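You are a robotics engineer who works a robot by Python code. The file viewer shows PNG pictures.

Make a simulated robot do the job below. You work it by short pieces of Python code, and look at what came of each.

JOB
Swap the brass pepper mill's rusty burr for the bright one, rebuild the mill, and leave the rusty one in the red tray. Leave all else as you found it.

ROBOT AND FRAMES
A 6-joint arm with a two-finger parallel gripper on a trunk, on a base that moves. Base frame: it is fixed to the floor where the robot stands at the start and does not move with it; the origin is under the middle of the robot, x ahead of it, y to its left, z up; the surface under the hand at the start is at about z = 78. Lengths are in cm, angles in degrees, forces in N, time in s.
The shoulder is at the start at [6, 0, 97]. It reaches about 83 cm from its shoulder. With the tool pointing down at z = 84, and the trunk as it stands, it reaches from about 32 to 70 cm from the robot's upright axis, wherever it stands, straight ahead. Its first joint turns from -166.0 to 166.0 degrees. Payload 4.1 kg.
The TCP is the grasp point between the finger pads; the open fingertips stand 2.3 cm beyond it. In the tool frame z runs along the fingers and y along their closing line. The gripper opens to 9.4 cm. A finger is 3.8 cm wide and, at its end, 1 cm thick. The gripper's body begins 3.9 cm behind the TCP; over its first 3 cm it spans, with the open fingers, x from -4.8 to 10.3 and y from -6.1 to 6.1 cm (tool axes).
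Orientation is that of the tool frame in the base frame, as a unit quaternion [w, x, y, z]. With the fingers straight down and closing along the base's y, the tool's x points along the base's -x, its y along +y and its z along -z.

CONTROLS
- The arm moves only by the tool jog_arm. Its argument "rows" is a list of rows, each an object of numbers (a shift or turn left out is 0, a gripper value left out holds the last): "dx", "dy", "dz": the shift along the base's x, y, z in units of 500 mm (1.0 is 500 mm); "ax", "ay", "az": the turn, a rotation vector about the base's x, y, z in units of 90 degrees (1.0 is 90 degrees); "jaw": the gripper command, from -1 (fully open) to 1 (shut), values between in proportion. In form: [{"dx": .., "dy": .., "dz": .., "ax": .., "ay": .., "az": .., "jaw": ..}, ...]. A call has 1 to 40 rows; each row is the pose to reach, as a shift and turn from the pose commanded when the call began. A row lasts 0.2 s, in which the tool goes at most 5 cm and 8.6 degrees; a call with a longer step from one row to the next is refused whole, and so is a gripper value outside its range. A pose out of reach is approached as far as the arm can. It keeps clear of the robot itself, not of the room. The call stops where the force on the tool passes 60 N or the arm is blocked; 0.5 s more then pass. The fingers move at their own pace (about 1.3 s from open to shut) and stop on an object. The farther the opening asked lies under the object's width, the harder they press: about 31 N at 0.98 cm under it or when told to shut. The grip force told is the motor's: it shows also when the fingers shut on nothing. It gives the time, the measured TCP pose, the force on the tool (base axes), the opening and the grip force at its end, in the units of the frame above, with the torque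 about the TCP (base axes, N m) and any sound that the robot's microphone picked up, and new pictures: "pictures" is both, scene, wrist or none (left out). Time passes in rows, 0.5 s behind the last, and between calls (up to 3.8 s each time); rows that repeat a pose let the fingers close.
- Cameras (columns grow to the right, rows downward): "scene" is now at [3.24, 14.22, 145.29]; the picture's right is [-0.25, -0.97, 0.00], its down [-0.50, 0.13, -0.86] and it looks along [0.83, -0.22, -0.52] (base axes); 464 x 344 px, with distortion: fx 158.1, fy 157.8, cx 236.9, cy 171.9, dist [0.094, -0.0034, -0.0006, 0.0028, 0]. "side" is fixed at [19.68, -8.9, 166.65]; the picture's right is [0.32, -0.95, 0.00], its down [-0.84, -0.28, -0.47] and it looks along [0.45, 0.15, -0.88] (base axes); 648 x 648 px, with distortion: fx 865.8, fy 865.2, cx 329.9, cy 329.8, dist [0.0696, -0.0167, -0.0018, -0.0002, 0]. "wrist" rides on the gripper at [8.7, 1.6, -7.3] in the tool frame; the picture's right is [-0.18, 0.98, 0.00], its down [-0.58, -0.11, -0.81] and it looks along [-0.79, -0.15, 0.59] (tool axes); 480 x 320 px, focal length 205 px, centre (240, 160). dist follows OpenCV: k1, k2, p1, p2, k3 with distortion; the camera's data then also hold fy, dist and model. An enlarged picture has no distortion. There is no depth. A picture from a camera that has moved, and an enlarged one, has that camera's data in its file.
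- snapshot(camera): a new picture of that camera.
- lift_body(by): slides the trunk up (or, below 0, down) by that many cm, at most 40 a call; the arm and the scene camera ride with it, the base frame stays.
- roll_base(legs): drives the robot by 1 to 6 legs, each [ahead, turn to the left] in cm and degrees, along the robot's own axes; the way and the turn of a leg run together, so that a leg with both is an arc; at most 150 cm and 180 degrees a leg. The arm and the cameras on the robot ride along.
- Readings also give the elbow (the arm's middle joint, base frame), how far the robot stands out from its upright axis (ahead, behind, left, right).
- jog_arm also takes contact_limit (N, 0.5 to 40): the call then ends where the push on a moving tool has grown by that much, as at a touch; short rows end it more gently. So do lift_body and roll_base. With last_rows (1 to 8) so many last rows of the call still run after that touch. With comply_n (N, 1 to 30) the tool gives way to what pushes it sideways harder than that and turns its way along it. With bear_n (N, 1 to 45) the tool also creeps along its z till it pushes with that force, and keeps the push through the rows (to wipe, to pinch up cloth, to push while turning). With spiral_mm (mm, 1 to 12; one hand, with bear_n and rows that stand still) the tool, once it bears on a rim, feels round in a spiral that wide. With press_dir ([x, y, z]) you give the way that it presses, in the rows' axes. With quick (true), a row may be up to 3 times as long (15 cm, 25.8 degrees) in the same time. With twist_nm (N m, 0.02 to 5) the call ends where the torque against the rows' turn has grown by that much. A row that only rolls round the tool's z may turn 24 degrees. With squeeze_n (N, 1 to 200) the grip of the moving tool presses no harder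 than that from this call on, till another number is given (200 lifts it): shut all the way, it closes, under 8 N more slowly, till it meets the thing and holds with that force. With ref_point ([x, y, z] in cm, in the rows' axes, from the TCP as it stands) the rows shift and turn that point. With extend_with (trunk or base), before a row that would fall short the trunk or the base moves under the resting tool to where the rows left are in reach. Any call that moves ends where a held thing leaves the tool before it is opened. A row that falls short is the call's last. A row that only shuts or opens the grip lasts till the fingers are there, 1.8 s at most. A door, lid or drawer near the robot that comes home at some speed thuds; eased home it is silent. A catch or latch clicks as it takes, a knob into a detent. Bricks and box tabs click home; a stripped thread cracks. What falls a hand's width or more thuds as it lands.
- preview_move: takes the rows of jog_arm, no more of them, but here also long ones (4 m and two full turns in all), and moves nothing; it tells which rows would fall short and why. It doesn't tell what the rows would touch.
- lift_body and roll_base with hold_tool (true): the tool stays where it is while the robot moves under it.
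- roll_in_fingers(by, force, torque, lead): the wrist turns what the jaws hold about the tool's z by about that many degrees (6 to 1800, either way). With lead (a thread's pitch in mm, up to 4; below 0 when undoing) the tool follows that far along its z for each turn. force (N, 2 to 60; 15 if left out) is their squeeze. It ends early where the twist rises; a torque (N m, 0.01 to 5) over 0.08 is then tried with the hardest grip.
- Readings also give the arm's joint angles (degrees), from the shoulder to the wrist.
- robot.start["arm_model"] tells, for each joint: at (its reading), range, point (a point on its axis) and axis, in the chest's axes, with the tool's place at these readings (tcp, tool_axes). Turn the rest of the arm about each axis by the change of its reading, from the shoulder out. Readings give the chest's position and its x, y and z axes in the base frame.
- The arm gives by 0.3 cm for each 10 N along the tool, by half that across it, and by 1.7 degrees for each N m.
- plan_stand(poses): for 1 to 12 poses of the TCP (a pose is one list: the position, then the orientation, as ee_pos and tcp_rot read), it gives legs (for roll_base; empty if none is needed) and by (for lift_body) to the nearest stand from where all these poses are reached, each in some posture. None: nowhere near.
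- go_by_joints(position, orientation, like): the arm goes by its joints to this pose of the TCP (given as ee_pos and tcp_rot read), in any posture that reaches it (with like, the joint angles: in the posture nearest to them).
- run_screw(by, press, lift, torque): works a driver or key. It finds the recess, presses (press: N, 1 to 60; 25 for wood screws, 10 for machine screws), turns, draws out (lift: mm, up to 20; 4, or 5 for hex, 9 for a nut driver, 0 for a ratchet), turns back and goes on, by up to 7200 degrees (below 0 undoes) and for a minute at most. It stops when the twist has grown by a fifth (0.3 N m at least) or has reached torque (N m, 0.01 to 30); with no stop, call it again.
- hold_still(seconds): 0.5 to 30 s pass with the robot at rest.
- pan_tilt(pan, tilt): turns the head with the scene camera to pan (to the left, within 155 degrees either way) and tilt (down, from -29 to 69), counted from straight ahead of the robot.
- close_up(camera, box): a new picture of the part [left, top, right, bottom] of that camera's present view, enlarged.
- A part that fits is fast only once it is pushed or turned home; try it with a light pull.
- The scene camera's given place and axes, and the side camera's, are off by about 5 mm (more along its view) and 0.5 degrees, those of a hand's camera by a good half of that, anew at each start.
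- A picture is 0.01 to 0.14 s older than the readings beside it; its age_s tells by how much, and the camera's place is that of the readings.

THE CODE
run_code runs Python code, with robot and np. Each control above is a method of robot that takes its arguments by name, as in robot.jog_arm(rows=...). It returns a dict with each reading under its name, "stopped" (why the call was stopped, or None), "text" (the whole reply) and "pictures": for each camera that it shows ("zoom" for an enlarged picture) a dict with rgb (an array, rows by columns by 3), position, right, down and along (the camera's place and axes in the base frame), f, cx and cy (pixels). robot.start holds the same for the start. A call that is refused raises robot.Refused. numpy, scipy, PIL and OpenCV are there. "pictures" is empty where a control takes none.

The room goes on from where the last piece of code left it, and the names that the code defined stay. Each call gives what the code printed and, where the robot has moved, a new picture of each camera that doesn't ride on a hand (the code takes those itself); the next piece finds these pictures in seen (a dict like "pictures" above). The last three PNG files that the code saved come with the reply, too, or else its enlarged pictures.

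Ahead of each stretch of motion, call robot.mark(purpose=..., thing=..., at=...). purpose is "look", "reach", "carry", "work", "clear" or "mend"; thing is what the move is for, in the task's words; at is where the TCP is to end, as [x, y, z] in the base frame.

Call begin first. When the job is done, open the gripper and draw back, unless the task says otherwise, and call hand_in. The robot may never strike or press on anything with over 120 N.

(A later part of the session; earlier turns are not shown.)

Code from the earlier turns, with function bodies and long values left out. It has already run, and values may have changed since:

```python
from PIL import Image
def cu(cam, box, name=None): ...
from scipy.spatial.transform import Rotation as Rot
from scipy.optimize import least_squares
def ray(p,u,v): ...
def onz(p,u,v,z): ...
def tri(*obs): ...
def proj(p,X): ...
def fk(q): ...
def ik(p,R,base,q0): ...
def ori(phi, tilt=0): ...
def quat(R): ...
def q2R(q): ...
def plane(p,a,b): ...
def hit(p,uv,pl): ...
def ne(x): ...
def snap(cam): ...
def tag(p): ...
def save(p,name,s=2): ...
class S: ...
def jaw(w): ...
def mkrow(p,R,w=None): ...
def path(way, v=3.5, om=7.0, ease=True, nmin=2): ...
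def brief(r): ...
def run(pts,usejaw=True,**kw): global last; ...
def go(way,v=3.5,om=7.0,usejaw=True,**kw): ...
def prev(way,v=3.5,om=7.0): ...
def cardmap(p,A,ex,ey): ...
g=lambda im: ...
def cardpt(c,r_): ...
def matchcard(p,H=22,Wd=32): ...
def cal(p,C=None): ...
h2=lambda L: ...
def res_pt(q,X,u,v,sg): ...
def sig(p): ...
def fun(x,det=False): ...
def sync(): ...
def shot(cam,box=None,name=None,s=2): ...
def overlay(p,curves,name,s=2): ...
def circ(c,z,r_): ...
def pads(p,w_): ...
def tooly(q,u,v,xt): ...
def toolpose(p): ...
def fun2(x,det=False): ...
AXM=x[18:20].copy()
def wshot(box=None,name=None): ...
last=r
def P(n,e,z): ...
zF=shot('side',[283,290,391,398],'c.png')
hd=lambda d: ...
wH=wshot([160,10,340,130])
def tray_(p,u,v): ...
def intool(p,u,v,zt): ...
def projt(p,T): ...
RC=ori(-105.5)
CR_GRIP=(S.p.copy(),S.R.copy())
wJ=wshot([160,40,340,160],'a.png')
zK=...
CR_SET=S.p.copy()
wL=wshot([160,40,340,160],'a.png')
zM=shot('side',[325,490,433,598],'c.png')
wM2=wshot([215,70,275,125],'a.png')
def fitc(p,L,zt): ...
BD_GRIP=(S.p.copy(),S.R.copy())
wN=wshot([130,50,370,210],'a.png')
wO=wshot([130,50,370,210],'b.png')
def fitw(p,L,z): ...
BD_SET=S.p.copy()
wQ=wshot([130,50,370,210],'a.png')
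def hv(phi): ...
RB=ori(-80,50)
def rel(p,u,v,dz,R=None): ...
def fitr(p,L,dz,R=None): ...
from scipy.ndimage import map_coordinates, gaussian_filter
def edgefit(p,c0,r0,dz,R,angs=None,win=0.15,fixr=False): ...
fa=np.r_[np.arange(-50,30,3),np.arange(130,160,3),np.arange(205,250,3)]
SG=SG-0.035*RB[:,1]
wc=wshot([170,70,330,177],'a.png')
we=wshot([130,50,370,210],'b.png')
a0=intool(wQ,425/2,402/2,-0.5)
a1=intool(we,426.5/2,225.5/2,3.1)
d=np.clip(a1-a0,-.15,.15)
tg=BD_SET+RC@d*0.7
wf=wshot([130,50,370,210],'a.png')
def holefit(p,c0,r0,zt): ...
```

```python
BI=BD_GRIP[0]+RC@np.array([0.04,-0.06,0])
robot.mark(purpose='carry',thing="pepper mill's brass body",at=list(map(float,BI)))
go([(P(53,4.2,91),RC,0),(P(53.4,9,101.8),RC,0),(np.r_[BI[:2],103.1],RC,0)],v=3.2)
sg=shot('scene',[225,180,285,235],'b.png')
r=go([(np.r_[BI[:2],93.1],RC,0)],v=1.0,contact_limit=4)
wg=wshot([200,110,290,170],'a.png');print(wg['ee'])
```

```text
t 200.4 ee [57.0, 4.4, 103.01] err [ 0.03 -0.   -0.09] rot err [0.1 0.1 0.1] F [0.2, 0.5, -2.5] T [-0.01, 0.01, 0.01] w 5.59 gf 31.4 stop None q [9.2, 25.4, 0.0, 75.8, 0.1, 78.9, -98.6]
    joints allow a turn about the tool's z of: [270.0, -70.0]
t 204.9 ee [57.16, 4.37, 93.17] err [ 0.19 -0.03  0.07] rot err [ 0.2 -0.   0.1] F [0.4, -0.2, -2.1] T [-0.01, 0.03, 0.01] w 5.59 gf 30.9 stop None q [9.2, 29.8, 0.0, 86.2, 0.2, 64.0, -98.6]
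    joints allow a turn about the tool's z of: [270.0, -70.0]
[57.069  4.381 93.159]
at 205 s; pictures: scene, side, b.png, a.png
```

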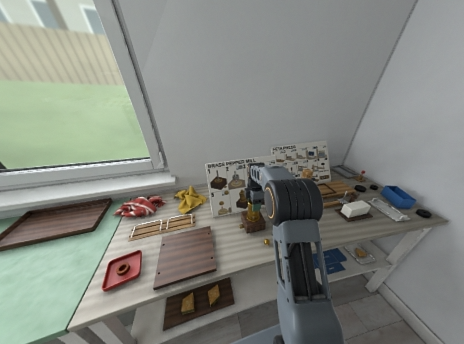

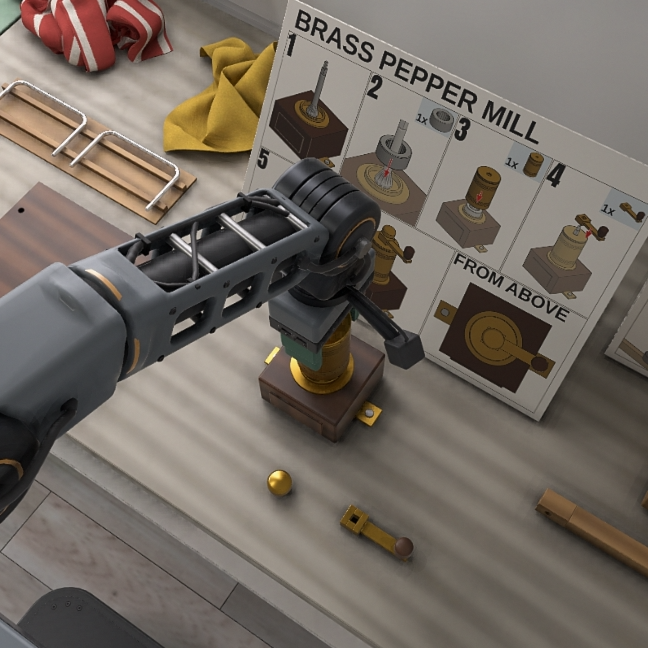

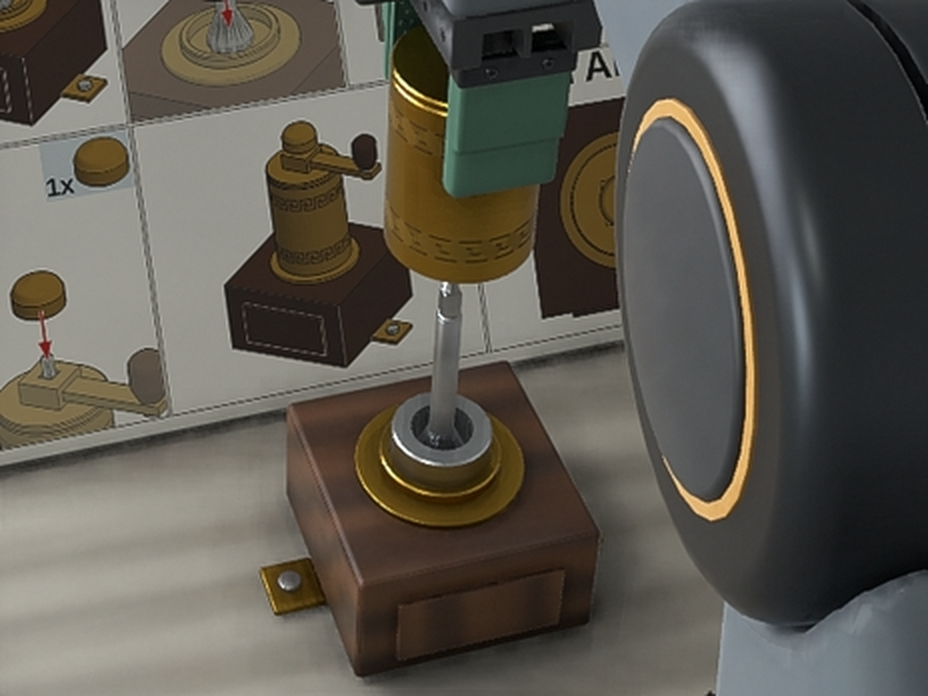

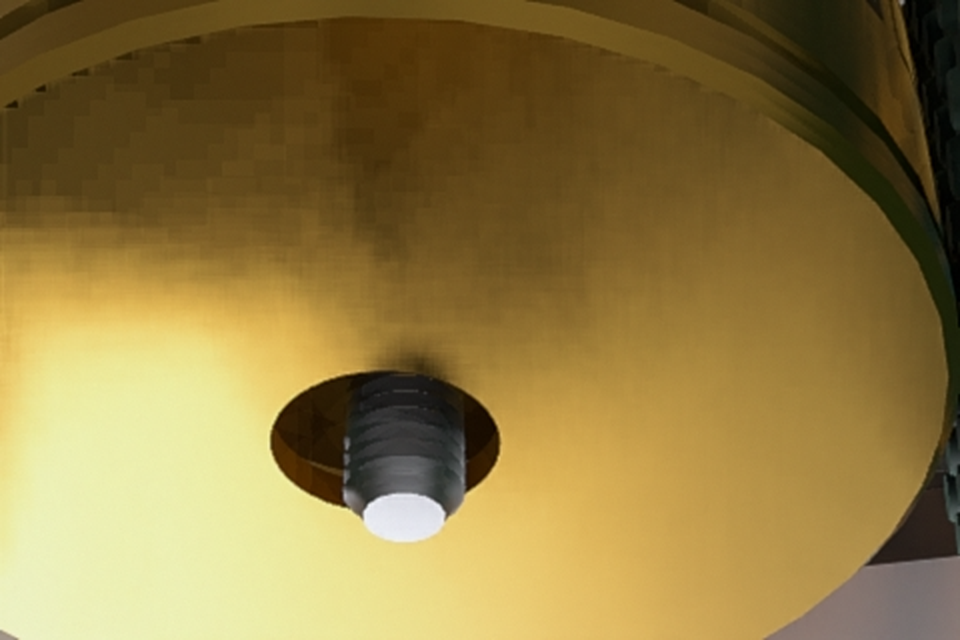

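```python
hc_=intool(wg,385.5/2,441/2,-0.52);print('hole',hc_)
for zt in (-0.9,-1.0,-1.1): print('tip',intool(wg,404.5/2,517/2,zt))
wg2=wshot([150,20,350,153],'a.png')
fa2=np.r_[np.arange(55,125,3),np.arange(235,305,3)]
def flangefit(p,zt): return edgefit(p,(0.0,0.0),3.36,-zt,ori(0),fa2,win=0.3,fixr=True)
for zt in (9.3,9.4): print(zt,flangefit(wg2,zt))
for zt in (7.5,7.6): print('ref',zt,flangefit(wN,zt))
zg=shot('side',[268,300,376,408],'c.png')
```

```text
hole [ 0.075  0.022 -0.52 ]
tip [-0.048  0.097 -0.9  ]
tip [ 0.084  0.123 -1.   ]
tip [ 0.217  0.15  -1.1  ]
9.3 (array([0.005, 0.045, 3.36 ]), 22, 45)
9.4 (array([-0.066,  0.059,  3.36 ]), 30, 44)
ref 7.5 (array([-0.081, -0.084,  3.36 ]), 15, 32)
ref 7.6 (array([-0.043, -0.074,  3.36 ]), 23, 31)
at 205 s; pictures: a.png, c.png
```

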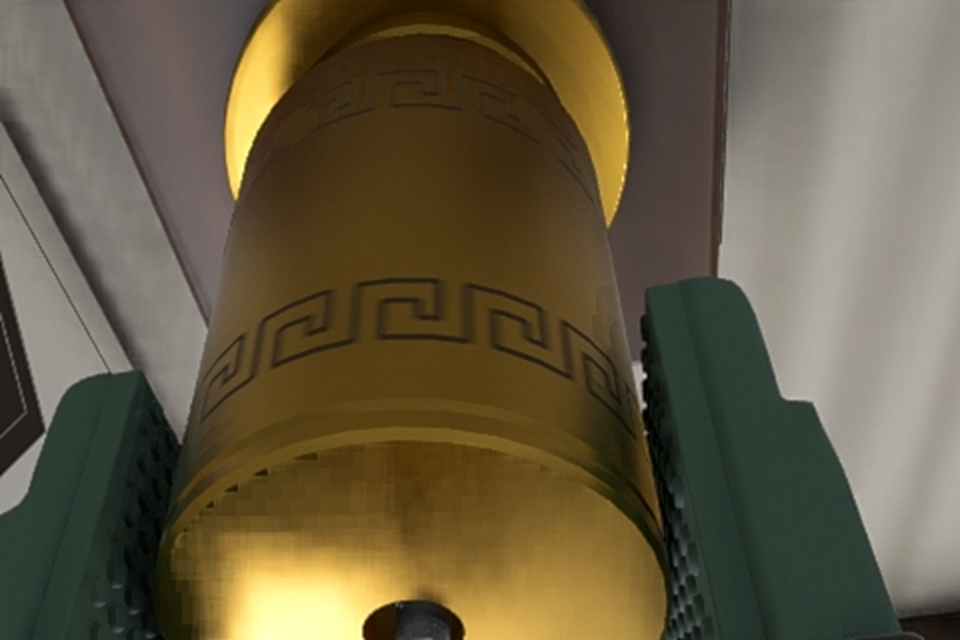

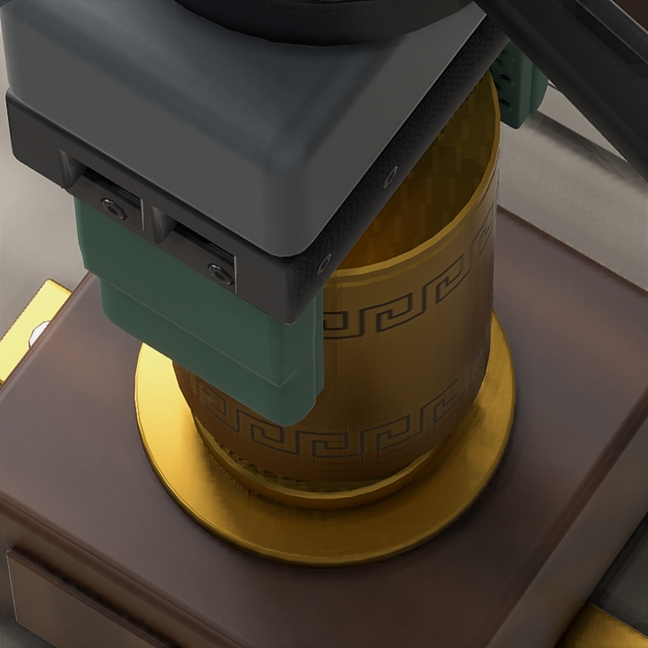

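```python
def sil(p,z,r0=2.79,sgns=(-1,1)):
    q=cal(p);im=gaussian_filter(p['rgb'].astype(float),(0.8,0.8,0));c=np.r_[AXM,z]
    v=c-q['position'];v[2]=0;v/=np.linalg.norm(v);t=np.array([v[1],-v[0],0]);out=[]
    for s in sgns:
        rs=np.linspace(r0-.3,r0+.3,121);uv=proj(q,c+s*rs[:,None]*t)
        pr=np.stack([map_coordinates(im[...,k],[uv[:,1]-.5,uv[:,0]-.5],order=1) for k in range(3)],1)
        out.append(s*rs[np.linalg.norm(np.gradient(pr,axis=0),axis=1).argmax()])
    return np.array(out),t
for z in (86.0,86.4,86.8,87.2,88,89,90): print(z,sil(zK,z)[0],sil(zg,z)[0])
t=sil(zK,86)[1];print(t@RC)
```

```text
86.0 [-2.805  2.805] [-2.895  2.89 ]
86.4 [-2.81   2.795] [-2.625  2.9  ]
86.8 [-2.81   2.785] [-2.9   2.91]
87.2 [-2.795  2.795] [-3.09  2.9 ]
88 [-2.635  2.79 ] [-2.86  2.88]
89 [-2.805  2.5  ] [-2.59  2.87]
90 [-2.64   2.595] [-3.025  2.88 ]
[ 0.817 -0.577  0.   ]
at 205 s; pictures: none, as the robot has not moved
```

```python
BI=BI+RC@np.array([-0.04,0.09,0])
r=go([(np.r_[BI[:2],92.7],RC,0),(np.r_[BI[:2],90.8],RC,0)],v=0.22,contact_limit=8)
wh=wshot([130,50,370,210],'a.png');print(wh['ee'])
zh=shot('side',[268,300,376,408],'c.png')
```

```text
t 208.1 ee [56.99, 4.37, 91.2] err [0. 0. 0.] rot err [0. 0. 0.] F [-0.2, 0.6, -2.3] T [-0.02, 0.03, -0.01] w 5.59 gf 30.6 stop stopped in row 13: the force on the tool changed by as much as was asked; the commanded pose now lies on the row's line, as far along as the tool got q [9.2, 30.8, 0.0, 87.9, 0.2, 61.3, -98.6]
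    joints allow a turn about the tool's z of: [270.0, -70.0]
    stopped in row 13: the force on the tool changed by as much as was asked; the commanded pose now lies on the row's line, as far along as the tool got
[56.804  4.378 91.393]
at 208 s; pictures: scene, side, a.png, c.png
```

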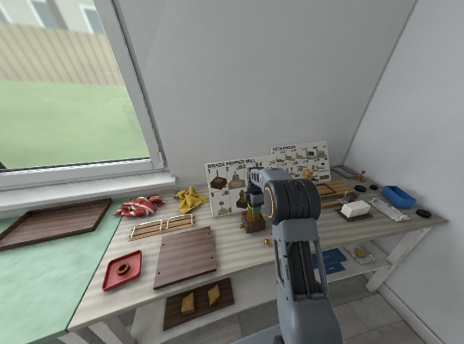

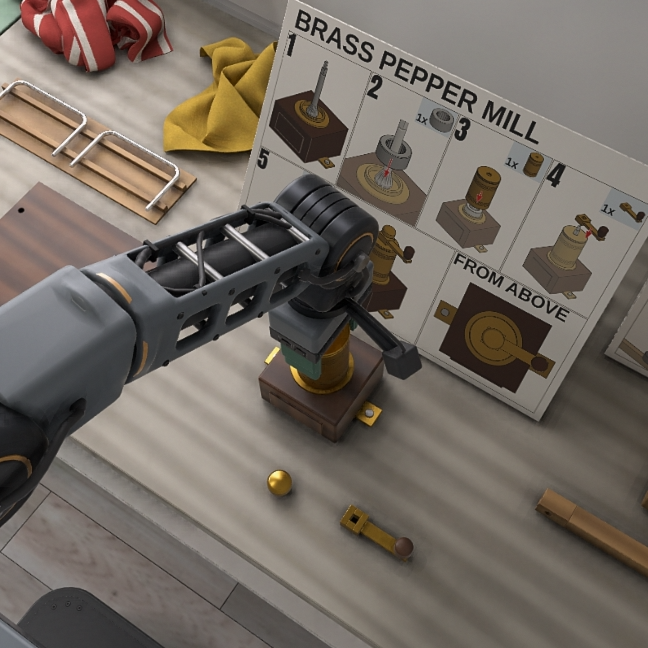

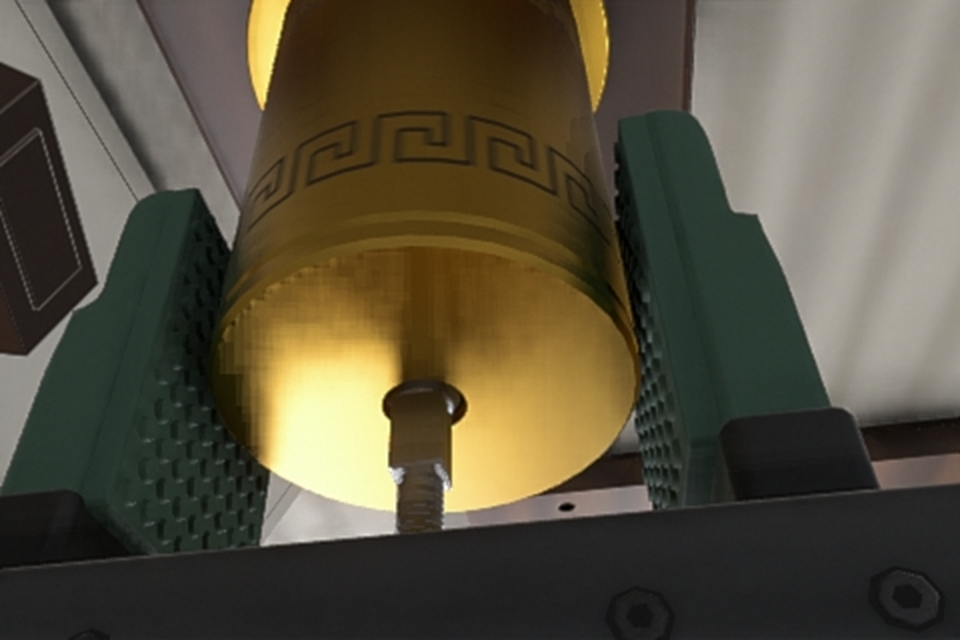

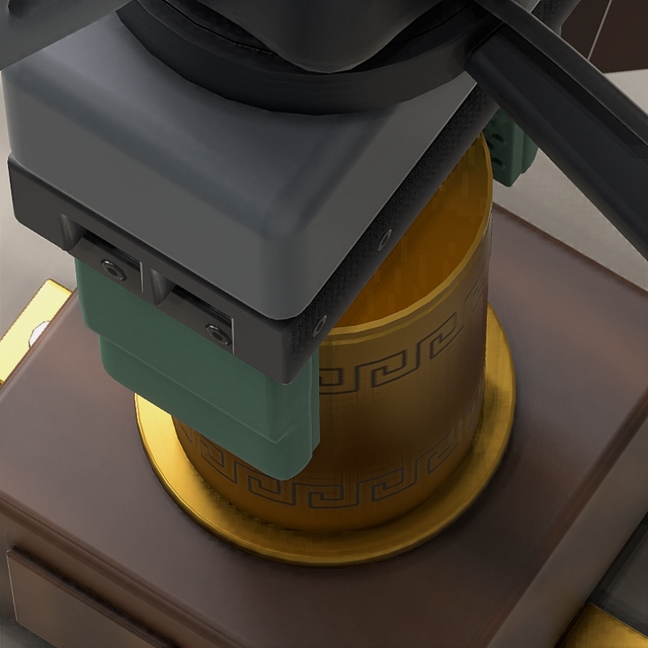

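```python
def cmodel(m):
    a,b,za,L,xk,zk,rk=m
    return {'FL':[-a,-a,0],'FR':[a,-a,0],'BR':[a,a,0],'BL':[-a,a,0],'aF':[a,-b,za],'aB':[a,b,za],'eF':[L,-b,za],'K':[xk,0,zk]}
# crank frame: x along the arm, z up, y toward the card; origin hub top centre
OB={'zF':(zF,0,{'FL':(141,219),'FR':(253,283),'BR':(327,188),'BL':(216,121),'aF':(272,279),'aB':(317,222),'eF':(552,452)},[(545,291),(500,309),(590,309),(607,350),(484,350)]),
'wH':(wH,0,dict(zip(['BR','FR','FL','BL','aB','aF'],h2([(301,391),(478,362),(507,509),(347,536),(331,356),(441,330)]))),h2([(145,0),(180,35),(235,55),(290,38),(330,0)])),
'zM':(zM,1,{'FL':(90,192),'FR':(197,257),'BR':(263,155),'BL':(158,89),'aF':(212,251),'aB':(257,186),'eF':(484,427)},[(472,283),(431,300),(513,300),(530,341),(414,341)]),
'wL':(wL,1,dict(zip(['BR','FR','FL','BL','aB','aF'],h2([(288,377),(490,347),(518,490),(340,513),(325,325),(447,312)]))),h2([(90,0),(150,58),(225,78),(290,58),(349,0)]))}
def cres(q,pos,R,m,pts,sil_,sg):
    M=cmodel(m);out=[]
    for k,uv in pts.items(): out+=list((proj(q,pos+R@M[k])-uv)/sg)
    c=pos+R@M['K']
    for u,v in sil_:
        o,d=ray(q,u,v);out.append((np.linalg.norm(np.cross(c-o,d))-m[6])/0.02)
    return out
def cf(x):
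    m=x[:7];poses=[(np.r_[x[7:9],92.95],Rot.from_euler('ZYX',[x[9],0,0],degrees=True).as_matrix()),(x[10:13],Rot.from_euler('ZYX',x[13:16],degrees=True).as_matrix())]
    out=list(x[16:22]/0.1)+[(m[0]-1.09)/0.02]
    for k,(p,i,pts,sl) in OB.items():
        q=cal(p)
        if k=='wH': q['position']=q['position']+x[16:19]
        if k=='wL': q['position']=q['position']+x[19:22]
        out+=cres(q,*poses[i],m,pts,sl,1.2)
    return np.array(out)
sc_=least_squares(cf,np.r_[1.09,.7,-.3,6.6,5.9,1.6,1,56.93,4.46,-105.5,43.5,-3.6,79.3,-105.5,-2.5,0,np.zeros(6)],loss='soft_l1')
cx_=sc_.x;print(cx_[:7],cx_[7:10],cx_[10:16],cx_[16:],np.abs(sc_.fun).max(),np.sqrt(np.diag(np.linalg.inv(sc_.jac.T@sc_.jac)))[10:16])
CM=cx_[:7]
print('hub in tool at release',wL['R'].T@(cx_[10:13]-wL['ee']-cx_[19:22]))
print('square yaw',[hd(intool(wM2,*b,3.5)-intool(wM2,*a,3.5)) for a,b in [((328/2,334/2),(447/2,317/2)),((470/2,407/2),(447/2,317/2))]])
qk=cal(zK);sq=[onz(qk,u,v,92.8) for u,v in [(203,210),(238,229),(259,200)]];print(hd(sq[1]-sq[0]),hd(sq[2]-sq[1])-90,np.linalg.norm(sq[1]-sq[0]))
```

```text
[ 1.081  0.677 -0.664  6.54   5.854  1.026  0.962] [  56.946    4.455 -104.304] [  43.539   -3.672   79.096 -104.683   -3.079    0.049] [-0.06   0.151 -0.088 -0.096  0.026 -0.021] 4.2422437640414525 [0.036 0.014 0.132 0.226 0.519 0.668]
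hub in tool at release [-0.002 -0.009  1.757]
square yaw [np.float64(90.38401056024699), np.float64(-2.2077098023660553)]
-102.46588472116005 -103.51433267772074 0.6654509870598642
at 208 s; pictures: none, as the robot has not moved
```

```python
S.p=np.r_[BI[:2],91.3];S.R=RC
robot.mark(purpose='clear',thing="pepper mill's brass body",at=[float(BI[0]),float(BI[1]),97.0])
run([(S.p.copy(),RC,6.7)]*3)
RK=ori(-105.3,3.0);CG=CR_SET-0.08*hv(-105.3)-[0,0,0.17]
robot.mark(purpose='reach',thing="pepper mill's crank",at=list(map(float,CG)))
way=[(np.r_[BI[:2],96.8],RC,6.7),(P(50,15.3,97.8),RC,5.5),(P(43.8,8.3,90),RK,3.6),(CG+[0,0,2.2],RK,3.2)]
go(way,v=3.3)
wi=wshot([160,20,340,140],'a.png');print(wi['ee'])
zi=shot('side',[283,290,391,398],'c.png')
```

```text
t 209.2 ee [57.0, 4.37, 91.2] err [ 0.11 -0.09 -0.1 ] rot err [ 0.2 -0.   0.1] F [0.5, 0.2, -0.8] T [-0.02, -0.01, 0.01] w 6.67 gf 0.0 stop None q [9.2, 30.9, 0.0, 87.9, 0.2, 61.3, -98.6]
    mean force: [-0.16, -0.21, -0.37]
    joints allow a turn about the tool's z of: [270.0, -70.0]
t 212.0 ee [43.55, -3.54, 82.85] err [ 0.03 -0.04 -0.03] rot err [ 0.1 -0.   0. ] F [0.5, 0.6, 0.2] T [0.01, 0.01, 0.03] w 3.25 gf 0.1 stop None q [25.2, 27.4, 0.0, 110.5, -4.0, 40.9, -111.6]
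    joints allow a turn about the tool's z of: [280.0, -60.0]
[43.448 -3.612 82.871]
at 212 s; pictures: scene, side, a.png, c.png
```

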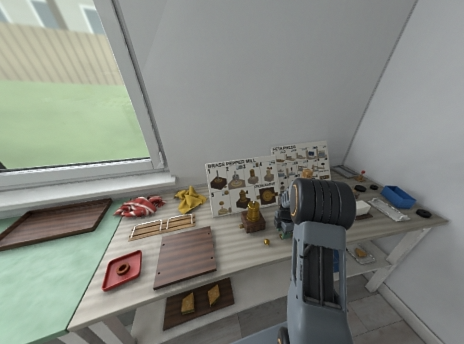

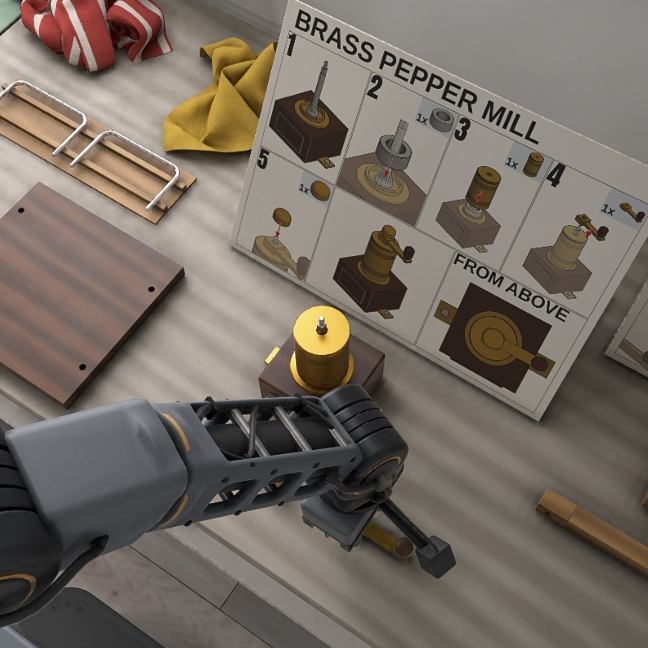

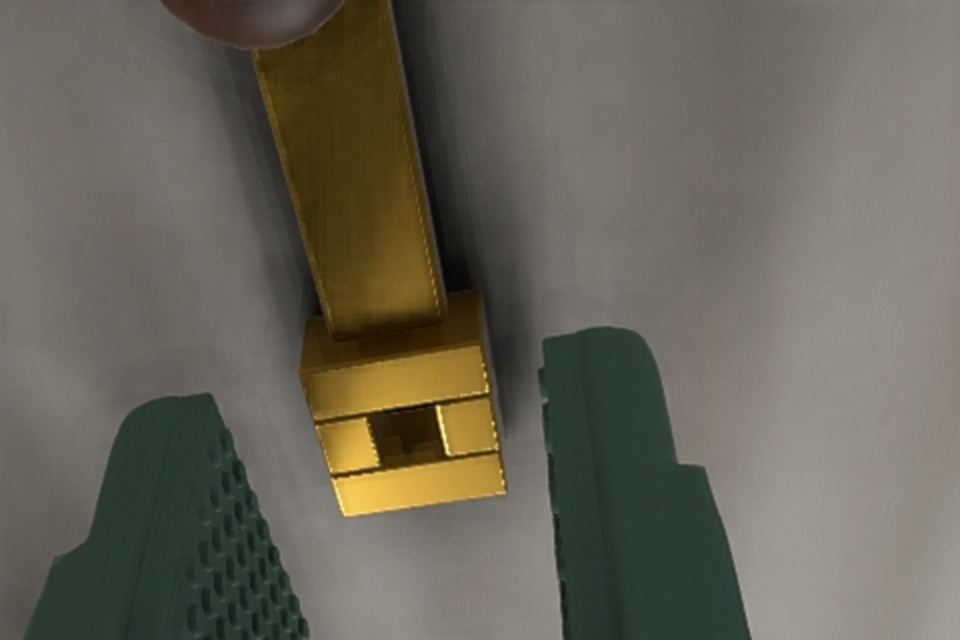

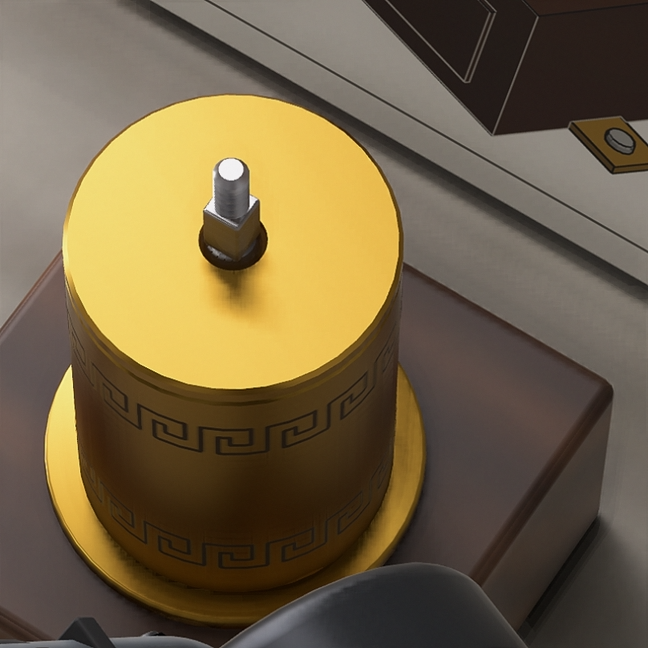

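```python
FLIP=np.diag([1.,-1,-1])
def crank_in_tool(p,pts,sl,z0):
    q=cal(p)
    def f(x):
        R=Rot.from_euler('ZYX',x[3:],degrees=True).as_matrix()@FLIP
        return np.r_[cres(q,p['ee']+p['R']@x[:3],p['R']@R,CM,pts,sl,1.0),x[5]/1.0]
    s=least_squares(f,[0,0,z0,0,0,0],loss='soft_l1');return s.x,np.abs(s.fun).max()
print('hover',crank_in_tool(wi,dict(zip(['BR','FR','FL','BL','aB','aF'],h2([(300,374),(482,345),(507,493),(346,516),(333,340),(445,320)]))),h2([(161,0),(200,35),(250,48),(300,39),(343,0)]),3.8))
print('wH',crank_in_tool(wH,OB['wH'][2],OB['wH'][3],4.4))
print('wL',crank_in_tool(wL,OB['wL'][2],OB['wL'][3],1.8))
```

```text
hover (array([-0.267, -0.096,  3.924, -0.993, -0.972,  0.064]), np.float64(1.656970157106457))
wH (array([ 0.002, -0.063,  4.294, -2.051, -0.441, -0.099]), np.float64(2.107765613600151))
wL (array([-0.078, -0.024,  1.836, -0.845,  2.448, -0.072]), np.float64(2.780969527390397))
at 212 s; pictures: none, as the robot has not moved
```

```python
RK=ori(-104.8,2.7);CG=CG+RC@np.array([-0.12,-0.07,0.03])
r=go([(CG+[0,0,1.0],RK,3.1),(CG,RK,3.0)],v=0.6,contact_limit=4)
if r['stopped']: S.p=np.r_[CG[:2],last['ee_pos'][2]+0.05];S.R=RK
run([(S.p.copy(),RK,0.0)]*2)
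wj=wshot([160,40,340,160],'a.png');print(wj['ee'])
Image.fromarray(np.hstack([wJ['rgb'],wj['rgb']])).resize((1920,640),Image.LANCZOS).save('b.png')
```

```text
t 214.0 ee [43.75, -3.45, 80.63] err [ 0.13 -0.04 -0.02] rot err [-0.2 -0.1  0.3] F [-0.3, 0.4, -1.4] T [0.02, 0.01, -0.03] w 3.05 gf 0.0 stop None q [24.9, 30.2, 0.0, 110.9, -4.3, 37.8, -111.7]
    joints allow a turn about the tool's z of: [280.0, -60.0]
t 215.2 ee [43.78, -3.47, 80.63] err [ 0.16 -0.06 -0.02] rot err [-0.2 -0.1  0.3] F [-0.1, -0.5, -0.4] T [-0.01, 0.01, 0.03] w 2.17 gf 30.6 stop None q [24.9, 30.2, 0.0, 110.8, -4.3, 37.9, -111.7]
    mean force: [-0.08, 0.09, 0.08]
    joints allow a turn about the tool's z of: [280.0, -60.0]
[43.676 -3.431 80.517]
at 215 s; pictures: scene, side, a.png, b.png
```

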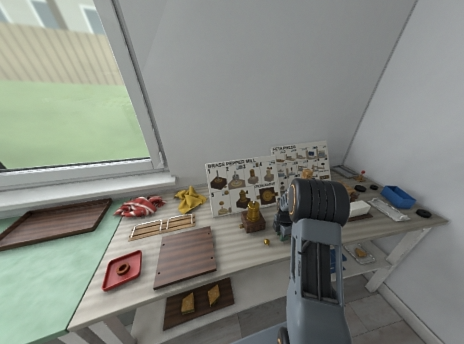

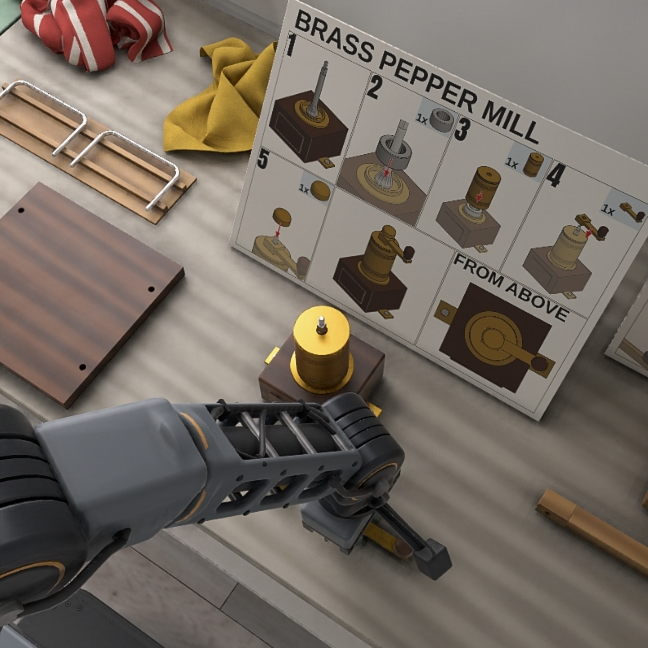

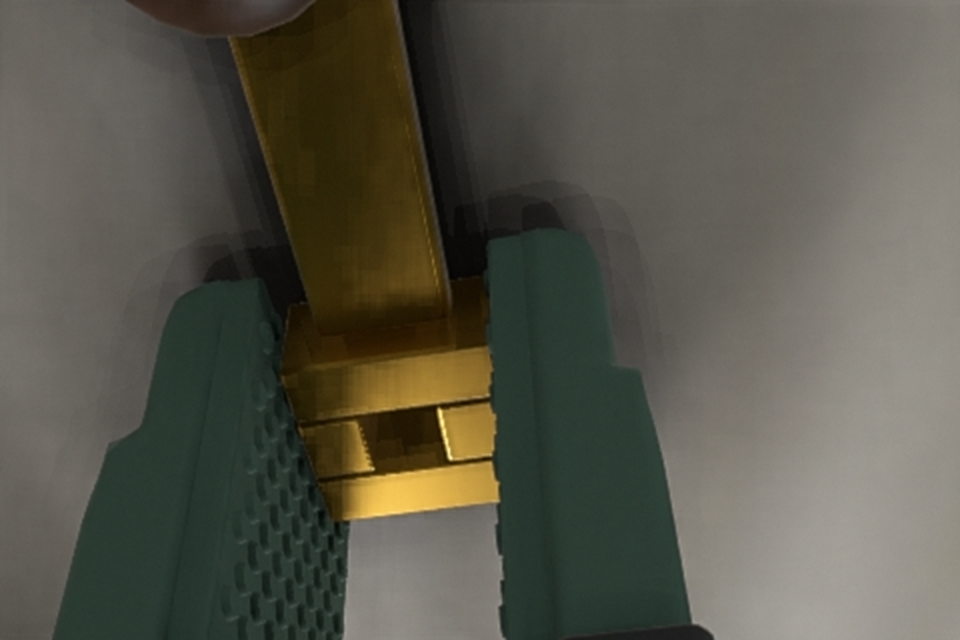

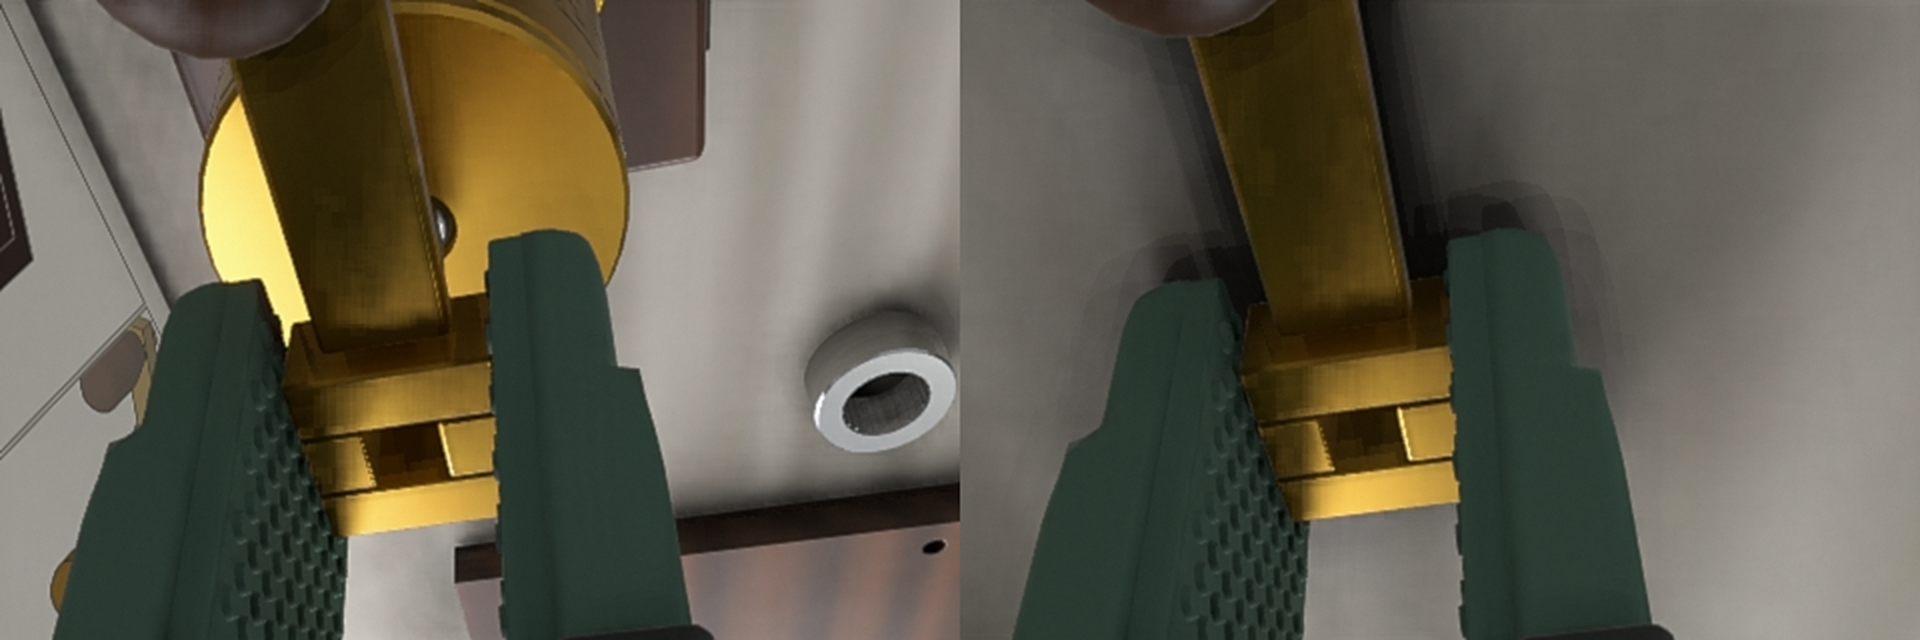

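```python
RI=ori(-104.8);CI=CR_GRIP[0]+RI@np.array([-0.04,0.03,0])
robot.mark(purpose='carry',thing="pepper mill's crank",at=[float(CI[0]),float(CI[1]),94.5])
go([(CG+[0,0,5],RK,0),(P(45,9.5,94),RI,0),(P(51,16,98.6),RI,0),(np.r_[CI[:2],97.35],RI,0)],v=3.3)
wk=wshot([160,40,340,160]);print(wk['ee'])
Image.fromarray(np.hstack([wJ['rgb'],wk['rgb']])).resize((1920,640),Image.LANCZOS).save('b.png')
zk2=shot('side',[283,280,391,388],'c.png')
```

```text
t 217.8 ee [57.18, 4.44, 97.23] err [ 0.19 -0.12 -0.12] rot err [-0.1  0.1  0.1] F [0.6, -0.1, -0.7] T [0.07, 0.0, 0.0] w 2.17 gf 31.1 stop None q [9.0, 27.3, 0.0, 82.9, -0.1, 69.8, -99.1]
    joints allow a turn about the tool's z of: [270.0, -70.0]
[57.001  4.448 97.292]
at 218 s; pictures: scene, side, b.png, c.png
```

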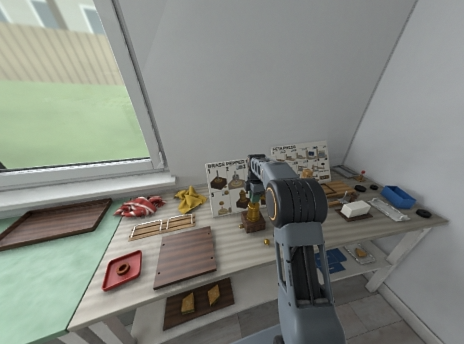

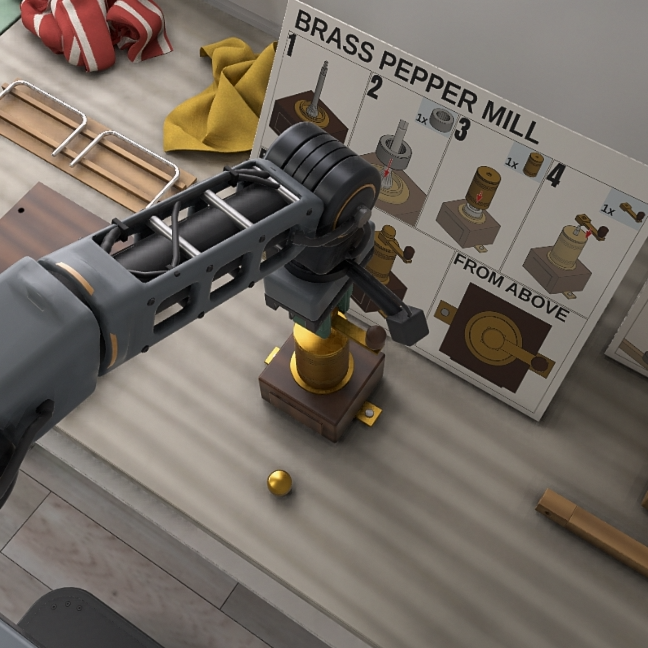

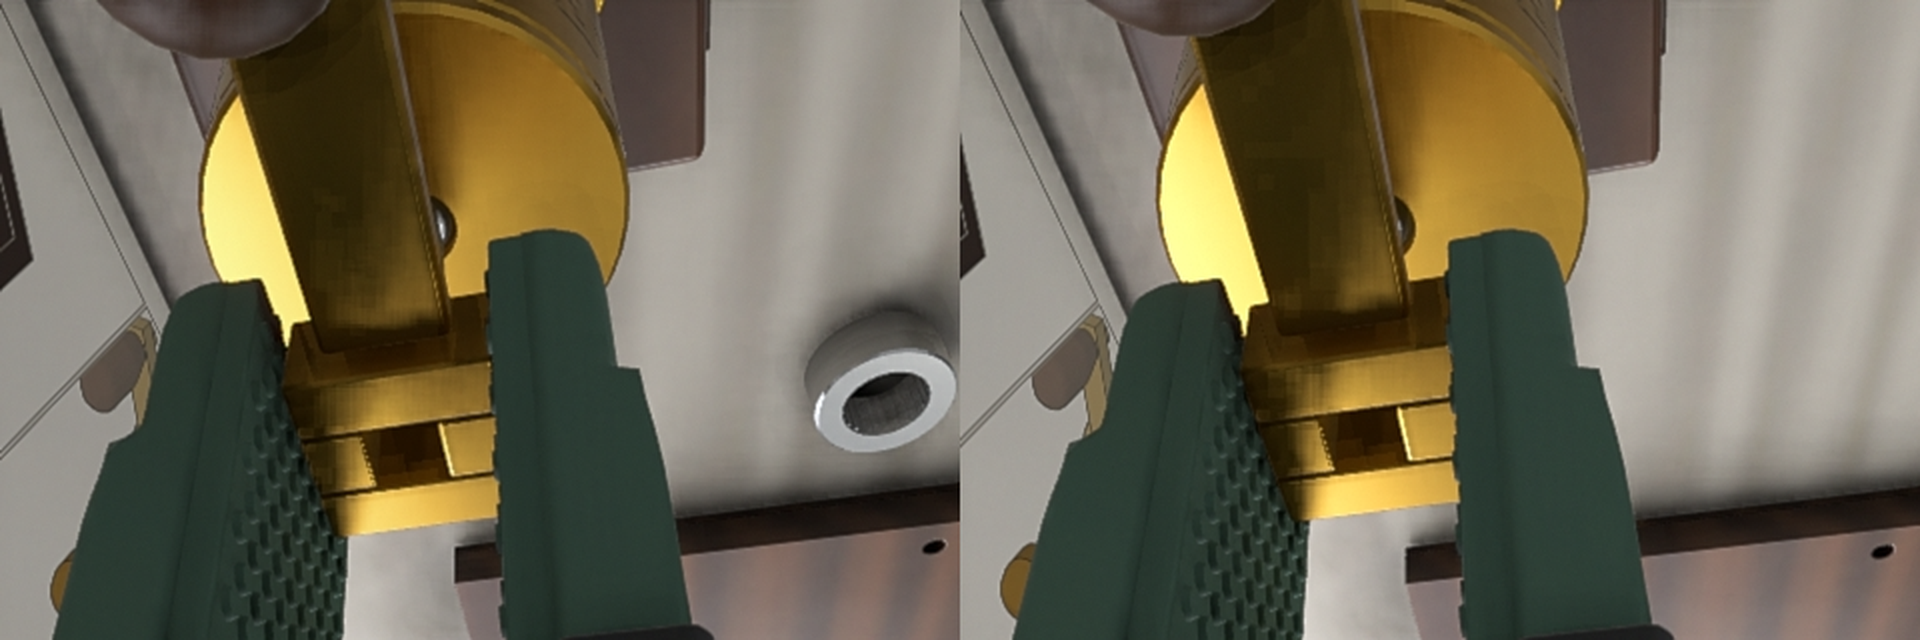

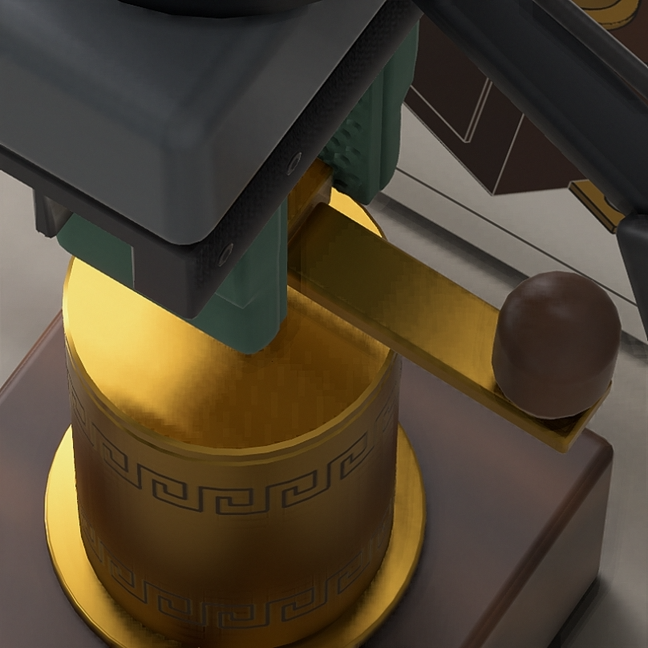

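```python
CI=CI+RI@np.array([0,-0.035,0])
r=go([(np.r_[CI[:2],95.72],RI,0)],v=0.3,contact_limit=3)
wl=wshot([200,95,280,148],'a.png');print(wl['ee'])
zl=shot('side',[283,290,391,398],'c.png')
```

```text
t 219.7 ee [57.06, 4.46, 95.58] err [ 0.03 -0.09 -0.14] rot err [0.1 0.1 0.1] F [0.6, 0.2, -1.4] T [0.02, 0.02, 0.0] w 2.17 gf 30.6 stop None q [9.0, 28.1, 0.0, 84.3, 0.0, 67.6, -99.1]
    joints allow a turn about the tool's z of: [270.0, -70.0]
[57.045  4.514 95.561]
at 220 s; pictures: scene, side, a.png, c.png
```

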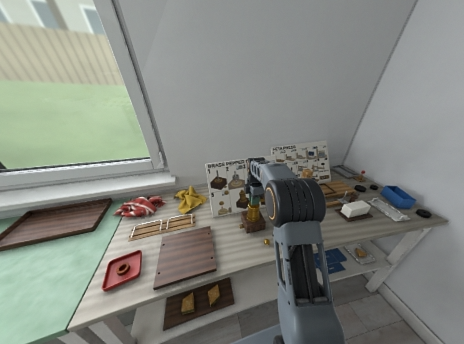

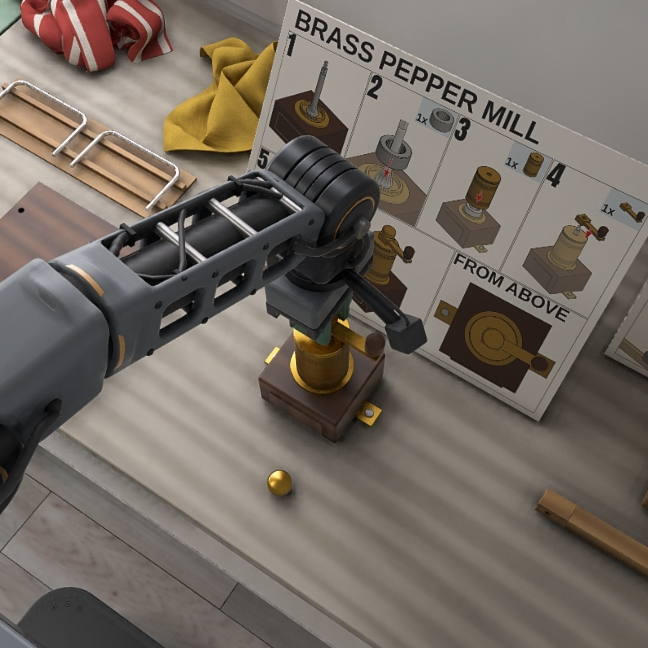

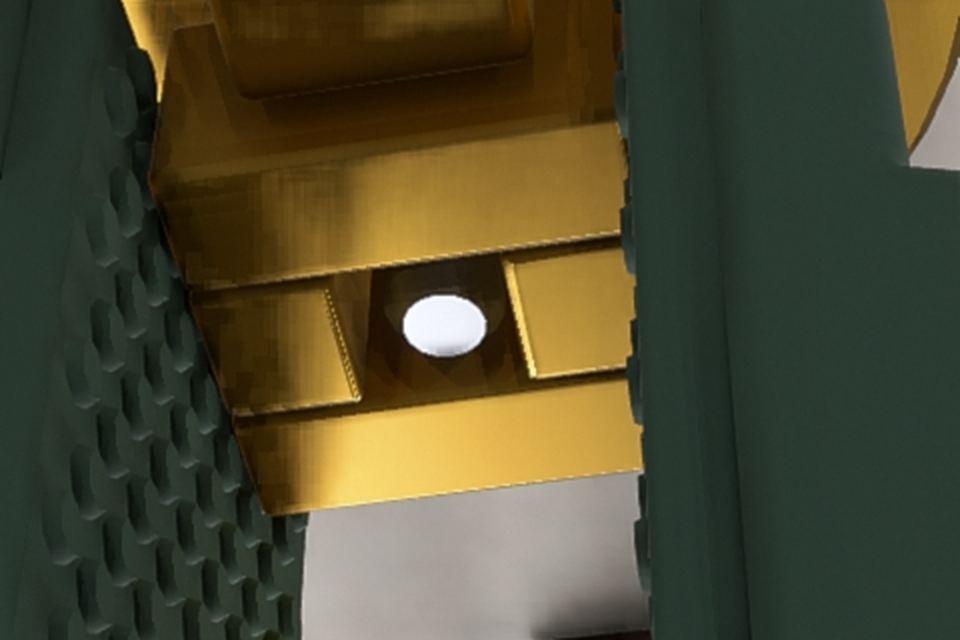

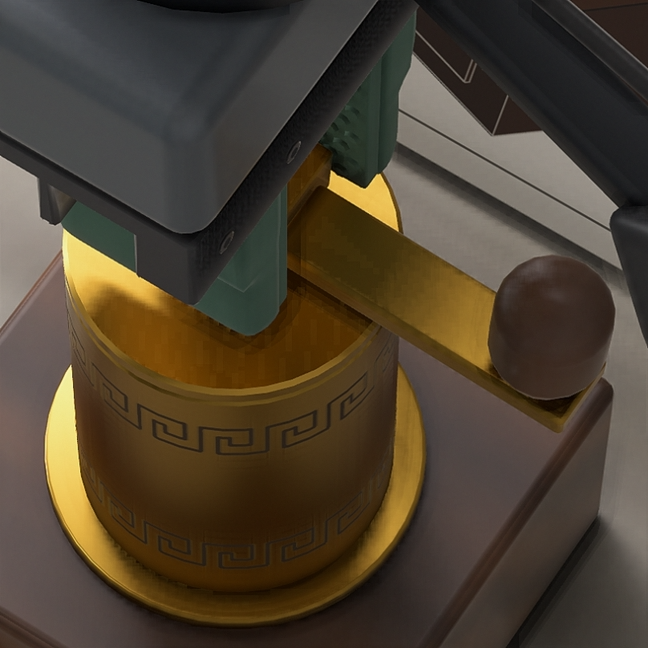

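```python
h4=np.array([intool(wl,u/2,v/2,1.57) for u,v in [(332,280),(502,256),(530,385),(363,408)]]);print(h4.mean(0),[intool(wl,222,162.5,zt) for zt in (1.45,1.55,1.65)])
CI=CI+RI@np.array([0.025,0.045,0])
r=go([(np.r_[CI[:2],95.6],RI,0),(np.r_[CI[:2],94.1],RI,0)],v=0.2,contact_limit=6)
wm=wshot([195,90,285,150],'a.png');print(wm['ee'])
zm2=shot('side',[283,290,391,398],'c.png')
```

```text
[ 0.114 -0.016  1.57 ] [array([0.274, 0.077, 1.45 ]), array([0.181, 0.057, 1.55 ]), array([0.088, 0.038, 1.65 ])]
t 222.4 ee [57.0, 4.55, 94.41] err [0. 0. 0.] rot err [0. 0. 0.] F [2.1, 2.6, 0.8] T [0.08, -0.02, 0.03] w 2.17 gf 31.0 stop stopped in row 11: the force on the tool changed by as much as was asked; the commanded pose now lies on the row's line, as far along as the tool got q [9.0, 28.7, 0.0, 85.5, 0.0, 65.7, -99.1]
    joints allow a turn about the tool's z of: [270.0, -70.0]
    stopped in row 11: the force on the tool changed by as much as was asked; the commanded pose now lies on the row's line, as far along as the tool got
[56.936  4.454 94.421]
at 222 s; pictures: scene, side, a.png, c.png
```

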